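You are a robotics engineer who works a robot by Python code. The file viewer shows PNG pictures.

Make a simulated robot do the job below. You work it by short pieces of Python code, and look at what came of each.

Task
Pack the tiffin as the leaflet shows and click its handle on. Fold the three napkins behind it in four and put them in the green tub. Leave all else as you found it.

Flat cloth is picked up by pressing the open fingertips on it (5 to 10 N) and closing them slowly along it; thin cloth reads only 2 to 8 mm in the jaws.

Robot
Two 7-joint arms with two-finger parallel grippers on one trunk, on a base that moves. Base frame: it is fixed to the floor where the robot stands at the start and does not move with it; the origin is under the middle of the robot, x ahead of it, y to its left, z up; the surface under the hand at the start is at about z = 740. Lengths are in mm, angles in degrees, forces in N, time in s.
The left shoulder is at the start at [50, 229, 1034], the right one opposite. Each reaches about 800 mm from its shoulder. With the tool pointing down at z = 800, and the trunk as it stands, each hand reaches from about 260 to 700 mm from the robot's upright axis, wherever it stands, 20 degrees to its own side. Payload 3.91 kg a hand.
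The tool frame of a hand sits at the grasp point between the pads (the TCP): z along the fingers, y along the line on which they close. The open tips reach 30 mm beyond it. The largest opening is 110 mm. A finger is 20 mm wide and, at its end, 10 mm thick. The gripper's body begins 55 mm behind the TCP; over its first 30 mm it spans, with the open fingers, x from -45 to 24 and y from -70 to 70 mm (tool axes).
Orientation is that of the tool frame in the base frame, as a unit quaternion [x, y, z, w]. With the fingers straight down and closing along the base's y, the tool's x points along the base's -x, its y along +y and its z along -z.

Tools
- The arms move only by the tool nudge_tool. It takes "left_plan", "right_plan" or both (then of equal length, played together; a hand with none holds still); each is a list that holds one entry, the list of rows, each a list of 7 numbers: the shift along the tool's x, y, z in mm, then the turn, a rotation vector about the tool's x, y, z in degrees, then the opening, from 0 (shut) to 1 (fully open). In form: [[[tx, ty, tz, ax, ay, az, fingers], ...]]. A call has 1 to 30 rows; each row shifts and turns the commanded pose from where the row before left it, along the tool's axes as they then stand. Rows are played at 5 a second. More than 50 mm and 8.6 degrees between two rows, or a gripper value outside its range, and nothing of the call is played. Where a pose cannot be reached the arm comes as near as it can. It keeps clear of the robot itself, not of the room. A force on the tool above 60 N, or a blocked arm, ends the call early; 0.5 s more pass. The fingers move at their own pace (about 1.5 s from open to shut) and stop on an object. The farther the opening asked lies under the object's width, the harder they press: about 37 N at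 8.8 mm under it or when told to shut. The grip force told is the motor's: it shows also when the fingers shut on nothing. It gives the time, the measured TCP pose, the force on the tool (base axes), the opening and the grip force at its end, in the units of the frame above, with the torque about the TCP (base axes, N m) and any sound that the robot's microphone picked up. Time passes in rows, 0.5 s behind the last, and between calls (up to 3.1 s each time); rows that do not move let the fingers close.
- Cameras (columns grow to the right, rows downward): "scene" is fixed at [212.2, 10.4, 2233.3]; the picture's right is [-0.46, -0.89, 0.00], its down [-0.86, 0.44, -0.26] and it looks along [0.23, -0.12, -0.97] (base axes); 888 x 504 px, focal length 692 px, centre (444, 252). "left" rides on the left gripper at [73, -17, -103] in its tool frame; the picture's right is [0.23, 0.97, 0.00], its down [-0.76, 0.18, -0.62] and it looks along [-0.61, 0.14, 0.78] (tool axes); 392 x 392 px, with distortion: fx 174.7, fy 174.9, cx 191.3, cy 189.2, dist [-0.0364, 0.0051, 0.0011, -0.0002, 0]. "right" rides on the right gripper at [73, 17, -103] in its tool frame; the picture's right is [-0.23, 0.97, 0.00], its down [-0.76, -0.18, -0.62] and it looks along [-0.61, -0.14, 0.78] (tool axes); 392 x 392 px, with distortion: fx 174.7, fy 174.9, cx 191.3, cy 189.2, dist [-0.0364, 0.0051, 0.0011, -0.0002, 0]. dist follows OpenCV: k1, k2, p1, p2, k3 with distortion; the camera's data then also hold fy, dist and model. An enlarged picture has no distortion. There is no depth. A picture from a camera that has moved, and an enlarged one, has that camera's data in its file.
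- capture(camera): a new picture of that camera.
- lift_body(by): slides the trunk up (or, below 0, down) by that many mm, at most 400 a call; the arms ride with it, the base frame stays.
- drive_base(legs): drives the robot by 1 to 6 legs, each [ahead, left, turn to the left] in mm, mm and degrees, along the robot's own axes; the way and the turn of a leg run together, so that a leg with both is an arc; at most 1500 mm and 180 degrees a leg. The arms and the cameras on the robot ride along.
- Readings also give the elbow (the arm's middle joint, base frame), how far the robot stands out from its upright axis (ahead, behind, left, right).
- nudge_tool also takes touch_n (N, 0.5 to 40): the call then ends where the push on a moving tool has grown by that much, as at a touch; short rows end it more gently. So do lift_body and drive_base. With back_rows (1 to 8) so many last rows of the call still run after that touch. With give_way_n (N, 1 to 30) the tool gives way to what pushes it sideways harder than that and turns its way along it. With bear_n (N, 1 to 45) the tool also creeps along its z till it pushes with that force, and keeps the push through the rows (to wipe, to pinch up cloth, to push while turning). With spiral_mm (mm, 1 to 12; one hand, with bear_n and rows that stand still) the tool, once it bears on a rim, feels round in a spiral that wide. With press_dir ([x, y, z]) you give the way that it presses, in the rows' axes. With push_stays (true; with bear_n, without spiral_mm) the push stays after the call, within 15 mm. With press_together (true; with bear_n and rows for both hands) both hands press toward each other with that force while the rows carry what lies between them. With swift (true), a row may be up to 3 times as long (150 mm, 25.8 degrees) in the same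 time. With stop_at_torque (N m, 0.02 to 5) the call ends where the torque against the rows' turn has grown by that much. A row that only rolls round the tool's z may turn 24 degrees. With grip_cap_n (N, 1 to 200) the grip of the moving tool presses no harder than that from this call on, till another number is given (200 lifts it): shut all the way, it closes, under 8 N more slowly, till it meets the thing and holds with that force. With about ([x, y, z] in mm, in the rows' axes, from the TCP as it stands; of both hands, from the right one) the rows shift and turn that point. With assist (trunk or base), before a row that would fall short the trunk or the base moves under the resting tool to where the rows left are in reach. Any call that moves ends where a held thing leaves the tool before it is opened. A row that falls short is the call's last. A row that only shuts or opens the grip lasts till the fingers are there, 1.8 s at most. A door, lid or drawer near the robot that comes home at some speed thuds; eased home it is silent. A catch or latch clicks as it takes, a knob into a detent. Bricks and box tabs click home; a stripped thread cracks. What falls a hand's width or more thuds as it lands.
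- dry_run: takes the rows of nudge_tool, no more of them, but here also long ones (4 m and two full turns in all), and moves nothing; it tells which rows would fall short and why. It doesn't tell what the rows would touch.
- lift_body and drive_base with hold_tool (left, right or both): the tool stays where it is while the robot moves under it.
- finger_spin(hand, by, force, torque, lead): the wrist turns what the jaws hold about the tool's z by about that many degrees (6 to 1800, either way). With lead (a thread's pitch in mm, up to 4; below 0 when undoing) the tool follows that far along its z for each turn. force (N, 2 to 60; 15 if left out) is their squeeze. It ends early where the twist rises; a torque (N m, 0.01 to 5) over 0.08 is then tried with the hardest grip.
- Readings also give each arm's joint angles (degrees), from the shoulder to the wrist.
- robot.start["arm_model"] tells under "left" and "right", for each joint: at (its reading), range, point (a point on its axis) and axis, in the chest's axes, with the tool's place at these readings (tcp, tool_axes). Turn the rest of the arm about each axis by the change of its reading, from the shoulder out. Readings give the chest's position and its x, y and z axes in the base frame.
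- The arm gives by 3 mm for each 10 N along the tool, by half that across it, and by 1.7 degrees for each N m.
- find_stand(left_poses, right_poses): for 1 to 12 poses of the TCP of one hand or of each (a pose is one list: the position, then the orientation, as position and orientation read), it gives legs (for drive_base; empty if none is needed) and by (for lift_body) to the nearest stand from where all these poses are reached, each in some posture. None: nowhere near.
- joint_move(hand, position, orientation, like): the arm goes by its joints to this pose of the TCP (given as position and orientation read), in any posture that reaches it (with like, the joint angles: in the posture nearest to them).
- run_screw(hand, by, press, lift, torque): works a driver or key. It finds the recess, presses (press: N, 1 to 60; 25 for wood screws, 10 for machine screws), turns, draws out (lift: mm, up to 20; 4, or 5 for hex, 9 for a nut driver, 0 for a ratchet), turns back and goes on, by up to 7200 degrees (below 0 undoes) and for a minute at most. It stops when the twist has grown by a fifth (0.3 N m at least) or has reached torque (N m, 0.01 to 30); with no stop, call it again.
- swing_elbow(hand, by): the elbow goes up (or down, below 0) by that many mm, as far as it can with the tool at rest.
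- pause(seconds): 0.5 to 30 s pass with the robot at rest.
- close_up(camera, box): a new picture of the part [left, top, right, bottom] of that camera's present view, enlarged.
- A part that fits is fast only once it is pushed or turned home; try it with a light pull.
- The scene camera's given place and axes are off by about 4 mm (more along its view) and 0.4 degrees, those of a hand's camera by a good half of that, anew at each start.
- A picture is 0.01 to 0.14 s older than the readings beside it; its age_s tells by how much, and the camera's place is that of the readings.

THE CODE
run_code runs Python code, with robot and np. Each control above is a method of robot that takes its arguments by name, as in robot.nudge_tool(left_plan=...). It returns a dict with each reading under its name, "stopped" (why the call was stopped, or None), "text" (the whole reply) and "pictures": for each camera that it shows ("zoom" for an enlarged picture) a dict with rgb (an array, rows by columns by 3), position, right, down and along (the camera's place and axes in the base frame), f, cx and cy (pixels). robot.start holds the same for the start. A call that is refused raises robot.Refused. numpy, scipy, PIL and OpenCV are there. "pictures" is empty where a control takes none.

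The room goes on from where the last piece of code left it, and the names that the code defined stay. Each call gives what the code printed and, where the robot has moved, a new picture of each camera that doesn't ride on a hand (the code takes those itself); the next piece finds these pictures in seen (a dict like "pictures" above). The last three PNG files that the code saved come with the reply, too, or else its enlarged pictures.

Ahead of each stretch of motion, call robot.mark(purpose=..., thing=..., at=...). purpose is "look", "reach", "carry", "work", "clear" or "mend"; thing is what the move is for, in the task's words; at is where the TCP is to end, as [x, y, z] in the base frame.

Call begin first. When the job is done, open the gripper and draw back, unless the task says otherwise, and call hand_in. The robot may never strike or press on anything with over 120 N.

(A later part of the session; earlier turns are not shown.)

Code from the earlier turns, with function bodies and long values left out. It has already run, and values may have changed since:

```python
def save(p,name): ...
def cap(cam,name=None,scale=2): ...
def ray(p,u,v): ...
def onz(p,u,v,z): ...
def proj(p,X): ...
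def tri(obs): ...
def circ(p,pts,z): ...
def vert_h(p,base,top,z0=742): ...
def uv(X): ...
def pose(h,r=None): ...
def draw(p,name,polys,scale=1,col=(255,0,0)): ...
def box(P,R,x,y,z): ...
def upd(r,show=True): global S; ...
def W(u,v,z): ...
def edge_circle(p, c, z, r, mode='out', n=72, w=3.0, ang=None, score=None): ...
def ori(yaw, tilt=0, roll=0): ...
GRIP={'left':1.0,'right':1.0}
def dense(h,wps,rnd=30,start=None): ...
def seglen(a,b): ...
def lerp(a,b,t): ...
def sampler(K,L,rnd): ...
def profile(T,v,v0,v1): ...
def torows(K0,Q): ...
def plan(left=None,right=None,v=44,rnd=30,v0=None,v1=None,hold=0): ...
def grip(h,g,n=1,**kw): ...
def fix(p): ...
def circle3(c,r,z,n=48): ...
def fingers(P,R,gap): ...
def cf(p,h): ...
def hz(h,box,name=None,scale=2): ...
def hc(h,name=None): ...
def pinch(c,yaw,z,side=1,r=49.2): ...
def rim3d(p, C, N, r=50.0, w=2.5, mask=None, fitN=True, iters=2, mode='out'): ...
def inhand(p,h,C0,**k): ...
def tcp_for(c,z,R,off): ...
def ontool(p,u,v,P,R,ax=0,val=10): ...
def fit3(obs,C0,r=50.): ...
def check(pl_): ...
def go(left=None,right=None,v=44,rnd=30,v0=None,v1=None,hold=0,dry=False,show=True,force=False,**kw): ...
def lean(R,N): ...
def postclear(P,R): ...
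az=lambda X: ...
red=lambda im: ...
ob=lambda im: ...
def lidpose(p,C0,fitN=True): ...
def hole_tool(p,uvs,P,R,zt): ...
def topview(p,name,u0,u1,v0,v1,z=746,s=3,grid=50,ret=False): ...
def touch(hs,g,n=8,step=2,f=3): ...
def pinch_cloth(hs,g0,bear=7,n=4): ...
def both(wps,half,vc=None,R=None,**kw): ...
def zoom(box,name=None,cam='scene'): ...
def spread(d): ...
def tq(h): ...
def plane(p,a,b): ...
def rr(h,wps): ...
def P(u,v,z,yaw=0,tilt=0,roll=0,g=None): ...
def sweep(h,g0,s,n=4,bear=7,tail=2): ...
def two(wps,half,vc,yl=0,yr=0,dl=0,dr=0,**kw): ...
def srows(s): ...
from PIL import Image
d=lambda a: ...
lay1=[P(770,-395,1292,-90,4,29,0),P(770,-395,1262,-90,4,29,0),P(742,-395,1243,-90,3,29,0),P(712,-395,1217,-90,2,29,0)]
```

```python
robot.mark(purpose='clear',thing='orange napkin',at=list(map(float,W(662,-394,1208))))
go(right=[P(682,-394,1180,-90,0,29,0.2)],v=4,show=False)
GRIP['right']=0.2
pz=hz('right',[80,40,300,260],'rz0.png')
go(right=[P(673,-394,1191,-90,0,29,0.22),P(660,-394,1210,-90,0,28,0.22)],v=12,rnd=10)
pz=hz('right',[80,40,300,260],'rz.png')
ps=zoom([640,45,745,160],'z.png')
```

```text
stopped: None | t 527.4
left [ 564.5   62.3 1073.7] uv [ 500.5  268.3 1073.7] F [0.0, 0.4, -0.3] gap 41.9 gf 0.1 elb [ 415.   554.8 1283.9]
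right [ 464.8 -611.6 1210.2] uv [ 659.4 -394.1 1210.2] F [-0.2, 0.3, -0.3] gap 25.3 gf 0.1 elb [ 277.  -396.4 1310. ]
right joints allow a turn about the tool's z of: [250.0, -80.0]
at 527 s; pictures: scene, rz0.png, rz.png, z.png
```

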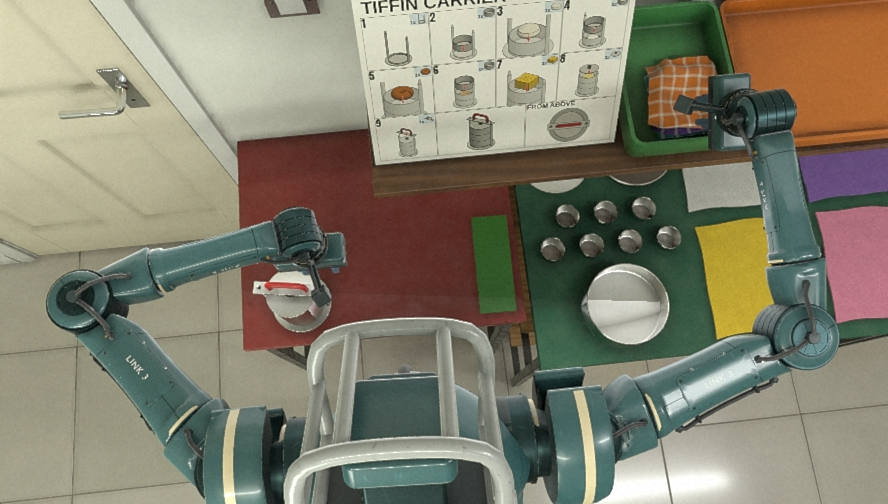

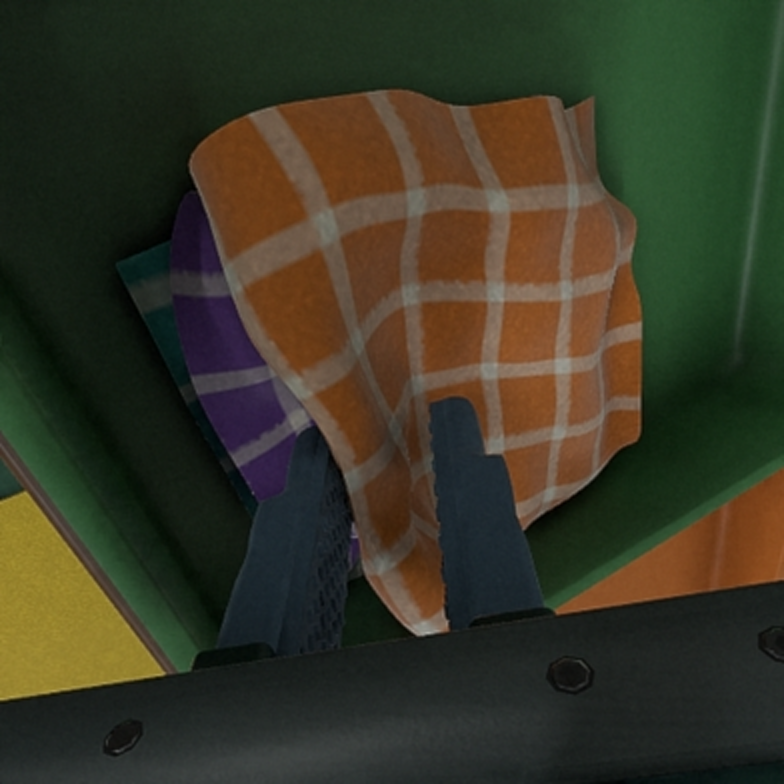

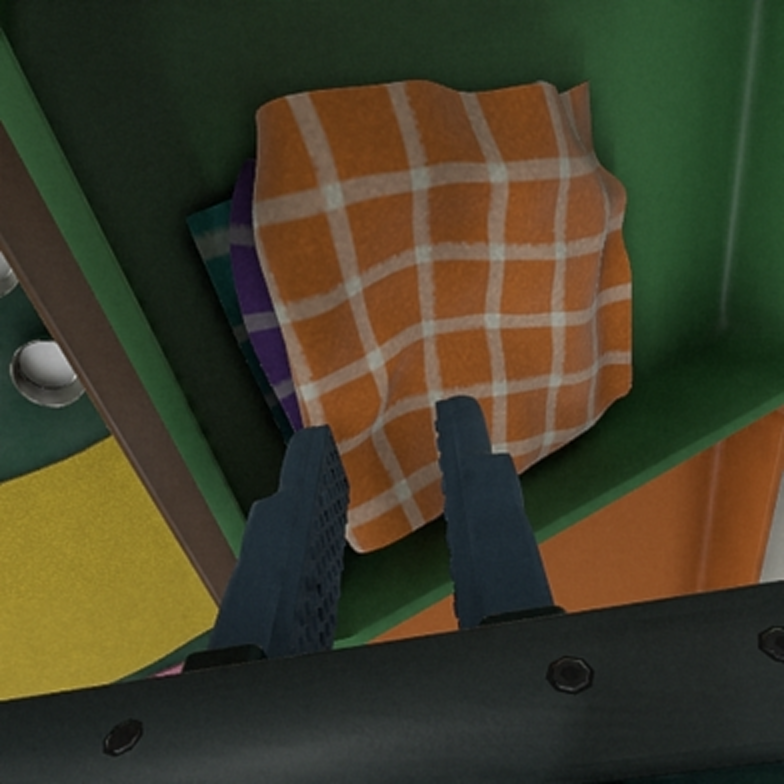

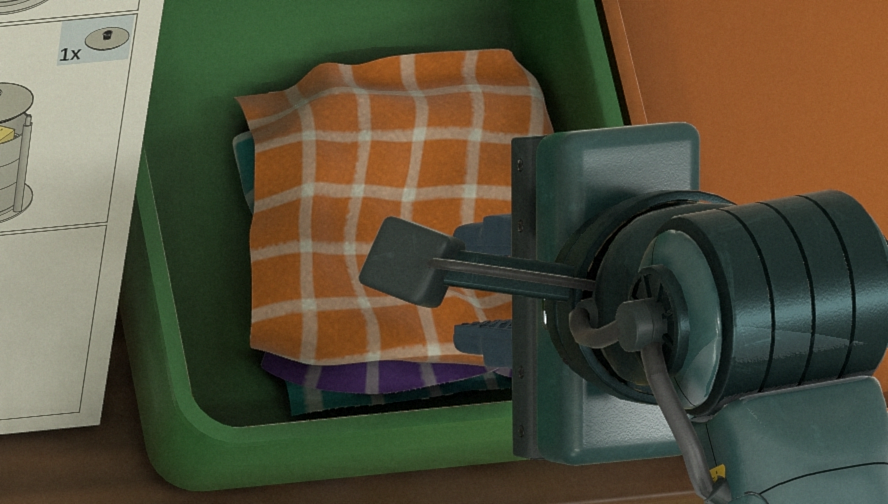

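```python
pts={'corner':((588,82),(236,97)),'foldL':((260,112),(251,346)),'a':((333,195),(308,303)),'b':((420,180),(305,248)),'c':((498,172),(305,191)),'d':((566,163),(307,137)),'e':((423,255),(354,246)),'f':((492,320),(415,189)),'g':((558,318),(419,133))}
for k,(a,b) in pts.items():
    X,e=tri([(pz,a[0]/2,a[1]/2),(ps,*b)]); print(k,uv(X).round(),np.round(e,1))
outR=[P(600,-375,1245,-75,0,20,0.5),P(520,-290,1235,-45,0,5,0.9),P(470,-215,1200,-28,0,0,1.0)]
outL=[P(470,275,1090,2,0,0,0.7),P(430,285,1110,5,0,0,1.0)]
rr('right',outR); rr('left',outL)
```

```text
corner [ 816. -342. 1095.] [1.7 1.7]
foldL [ 691. -323. 1111.] [3.4 3.4]
a [ 705. -347. 1115.] [4. 4.]
b [ 740. -355. 1101.] [0.8 0.8]
c [ 764. -358. 1108.] [1.6 1.6]
d [ 781. -359. 1122.] [2.6 2.6]
e [ 751. -386. 1073.] [1.8 1.8]
f [ 779. -421. 1071.] [2.8 2.8]
g [ 779. -409. 1117.] [4.7 4.7]
15 rows; every row is in reach
5 rows; every row is in reach
at 527 s; pictures: scene
```

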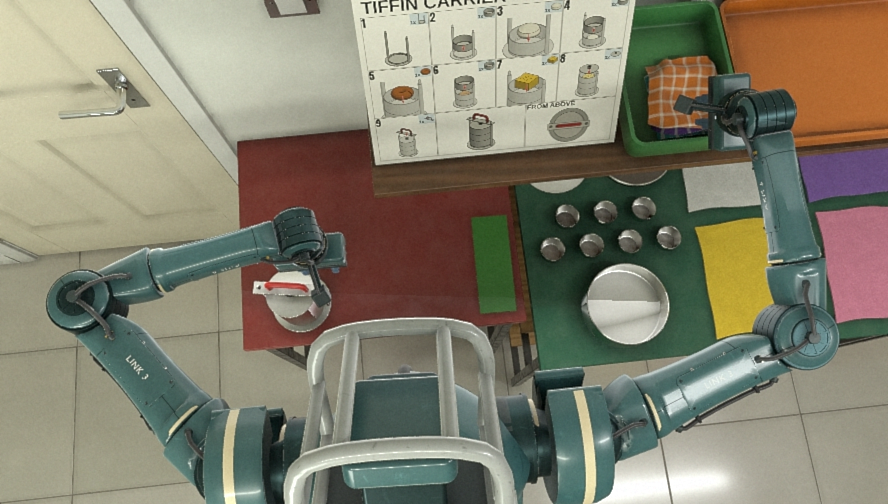

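```python
robot.mark(purpose='clear',thing='green tub',at=list(map(float,W(470,-215,1200))))
go(left=outL,right=outR)
p=robot.capture(camera='scene')['pictures']['scene']
pt=zoom([625,0,750,160],'z.png')
pl=hz('left',[130,40,330,240],'lz.png')
Image.fromarray(robot.start['pictures']['scene']['rgb']).save('start.png')
```

```text
stopped: None | t 530.0
left [ 504.8  103.7 1110.5] uv [ 429.7  284.5 1110.5] F [-0.1, 0.0, -0.2] gap 107.9 gf 0.1 elb [ 387.6  582.7 1298.8]
right [ 355.1 -374.5 1199.1] uv [ 469.1 -215.1 1199.1] F [-0.4, 0.2, 0.3] gap 108.6 gf 0.1 elb [ 248.7 -404.3 1308.9]
left joints allow a turn about the tool's z of: [80.0, -260.0] right joints allow a turn about the tool's z of: [280.0, -60.0]
at 530 s; pictures: scene, z.png, lz.png, start.png
```

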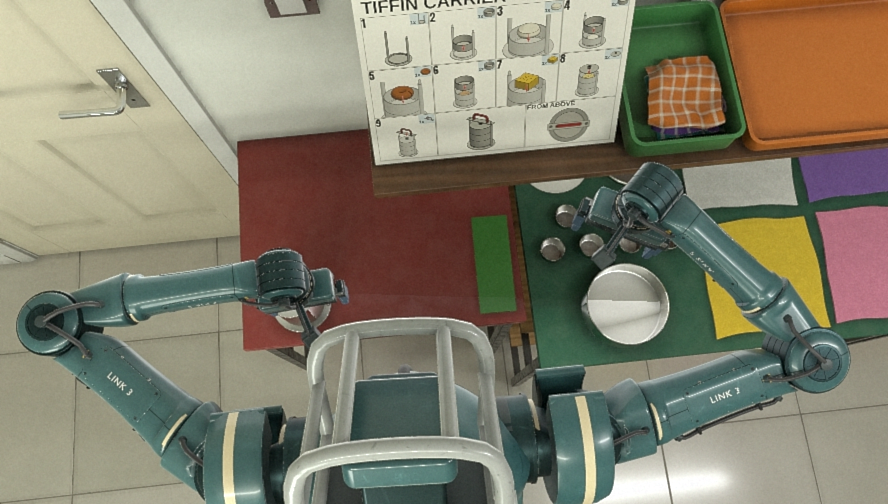

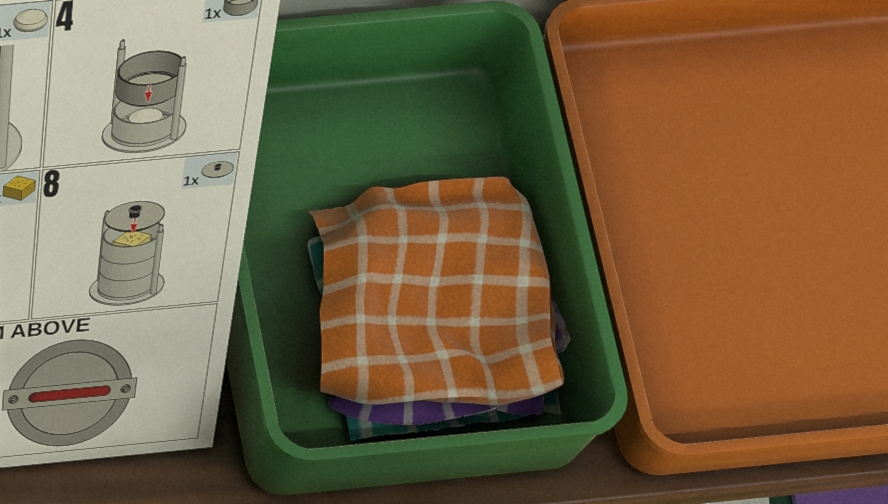

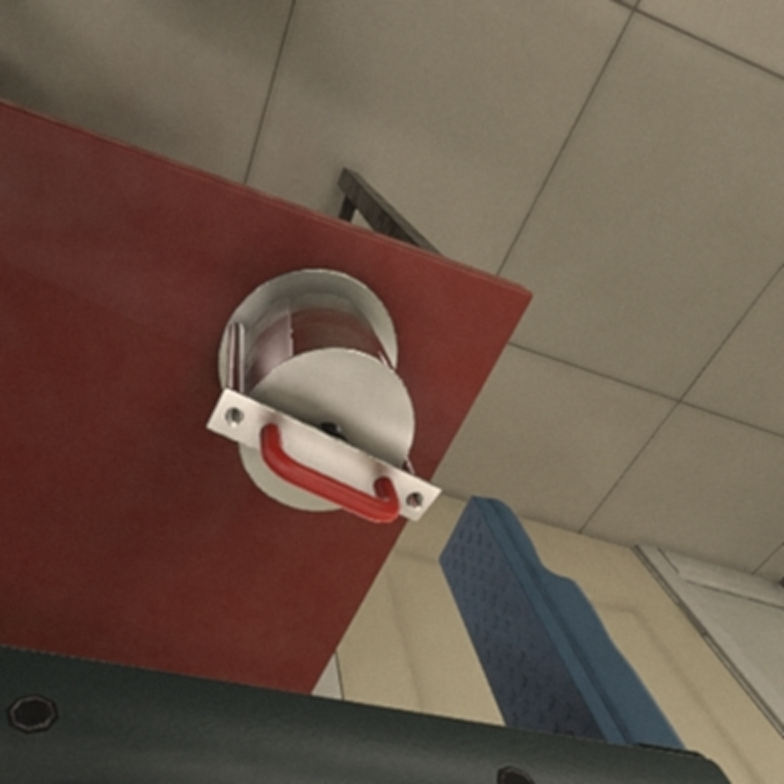

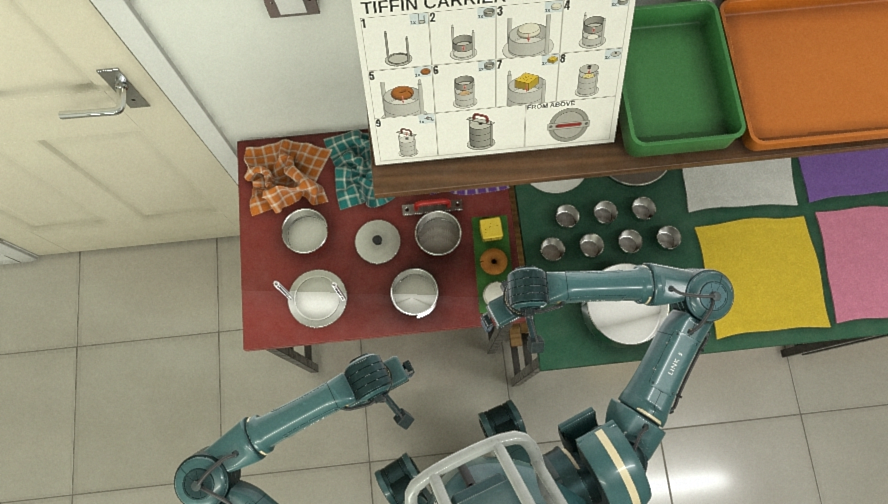

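Request:
hand_in()

```text
Handed in.
```

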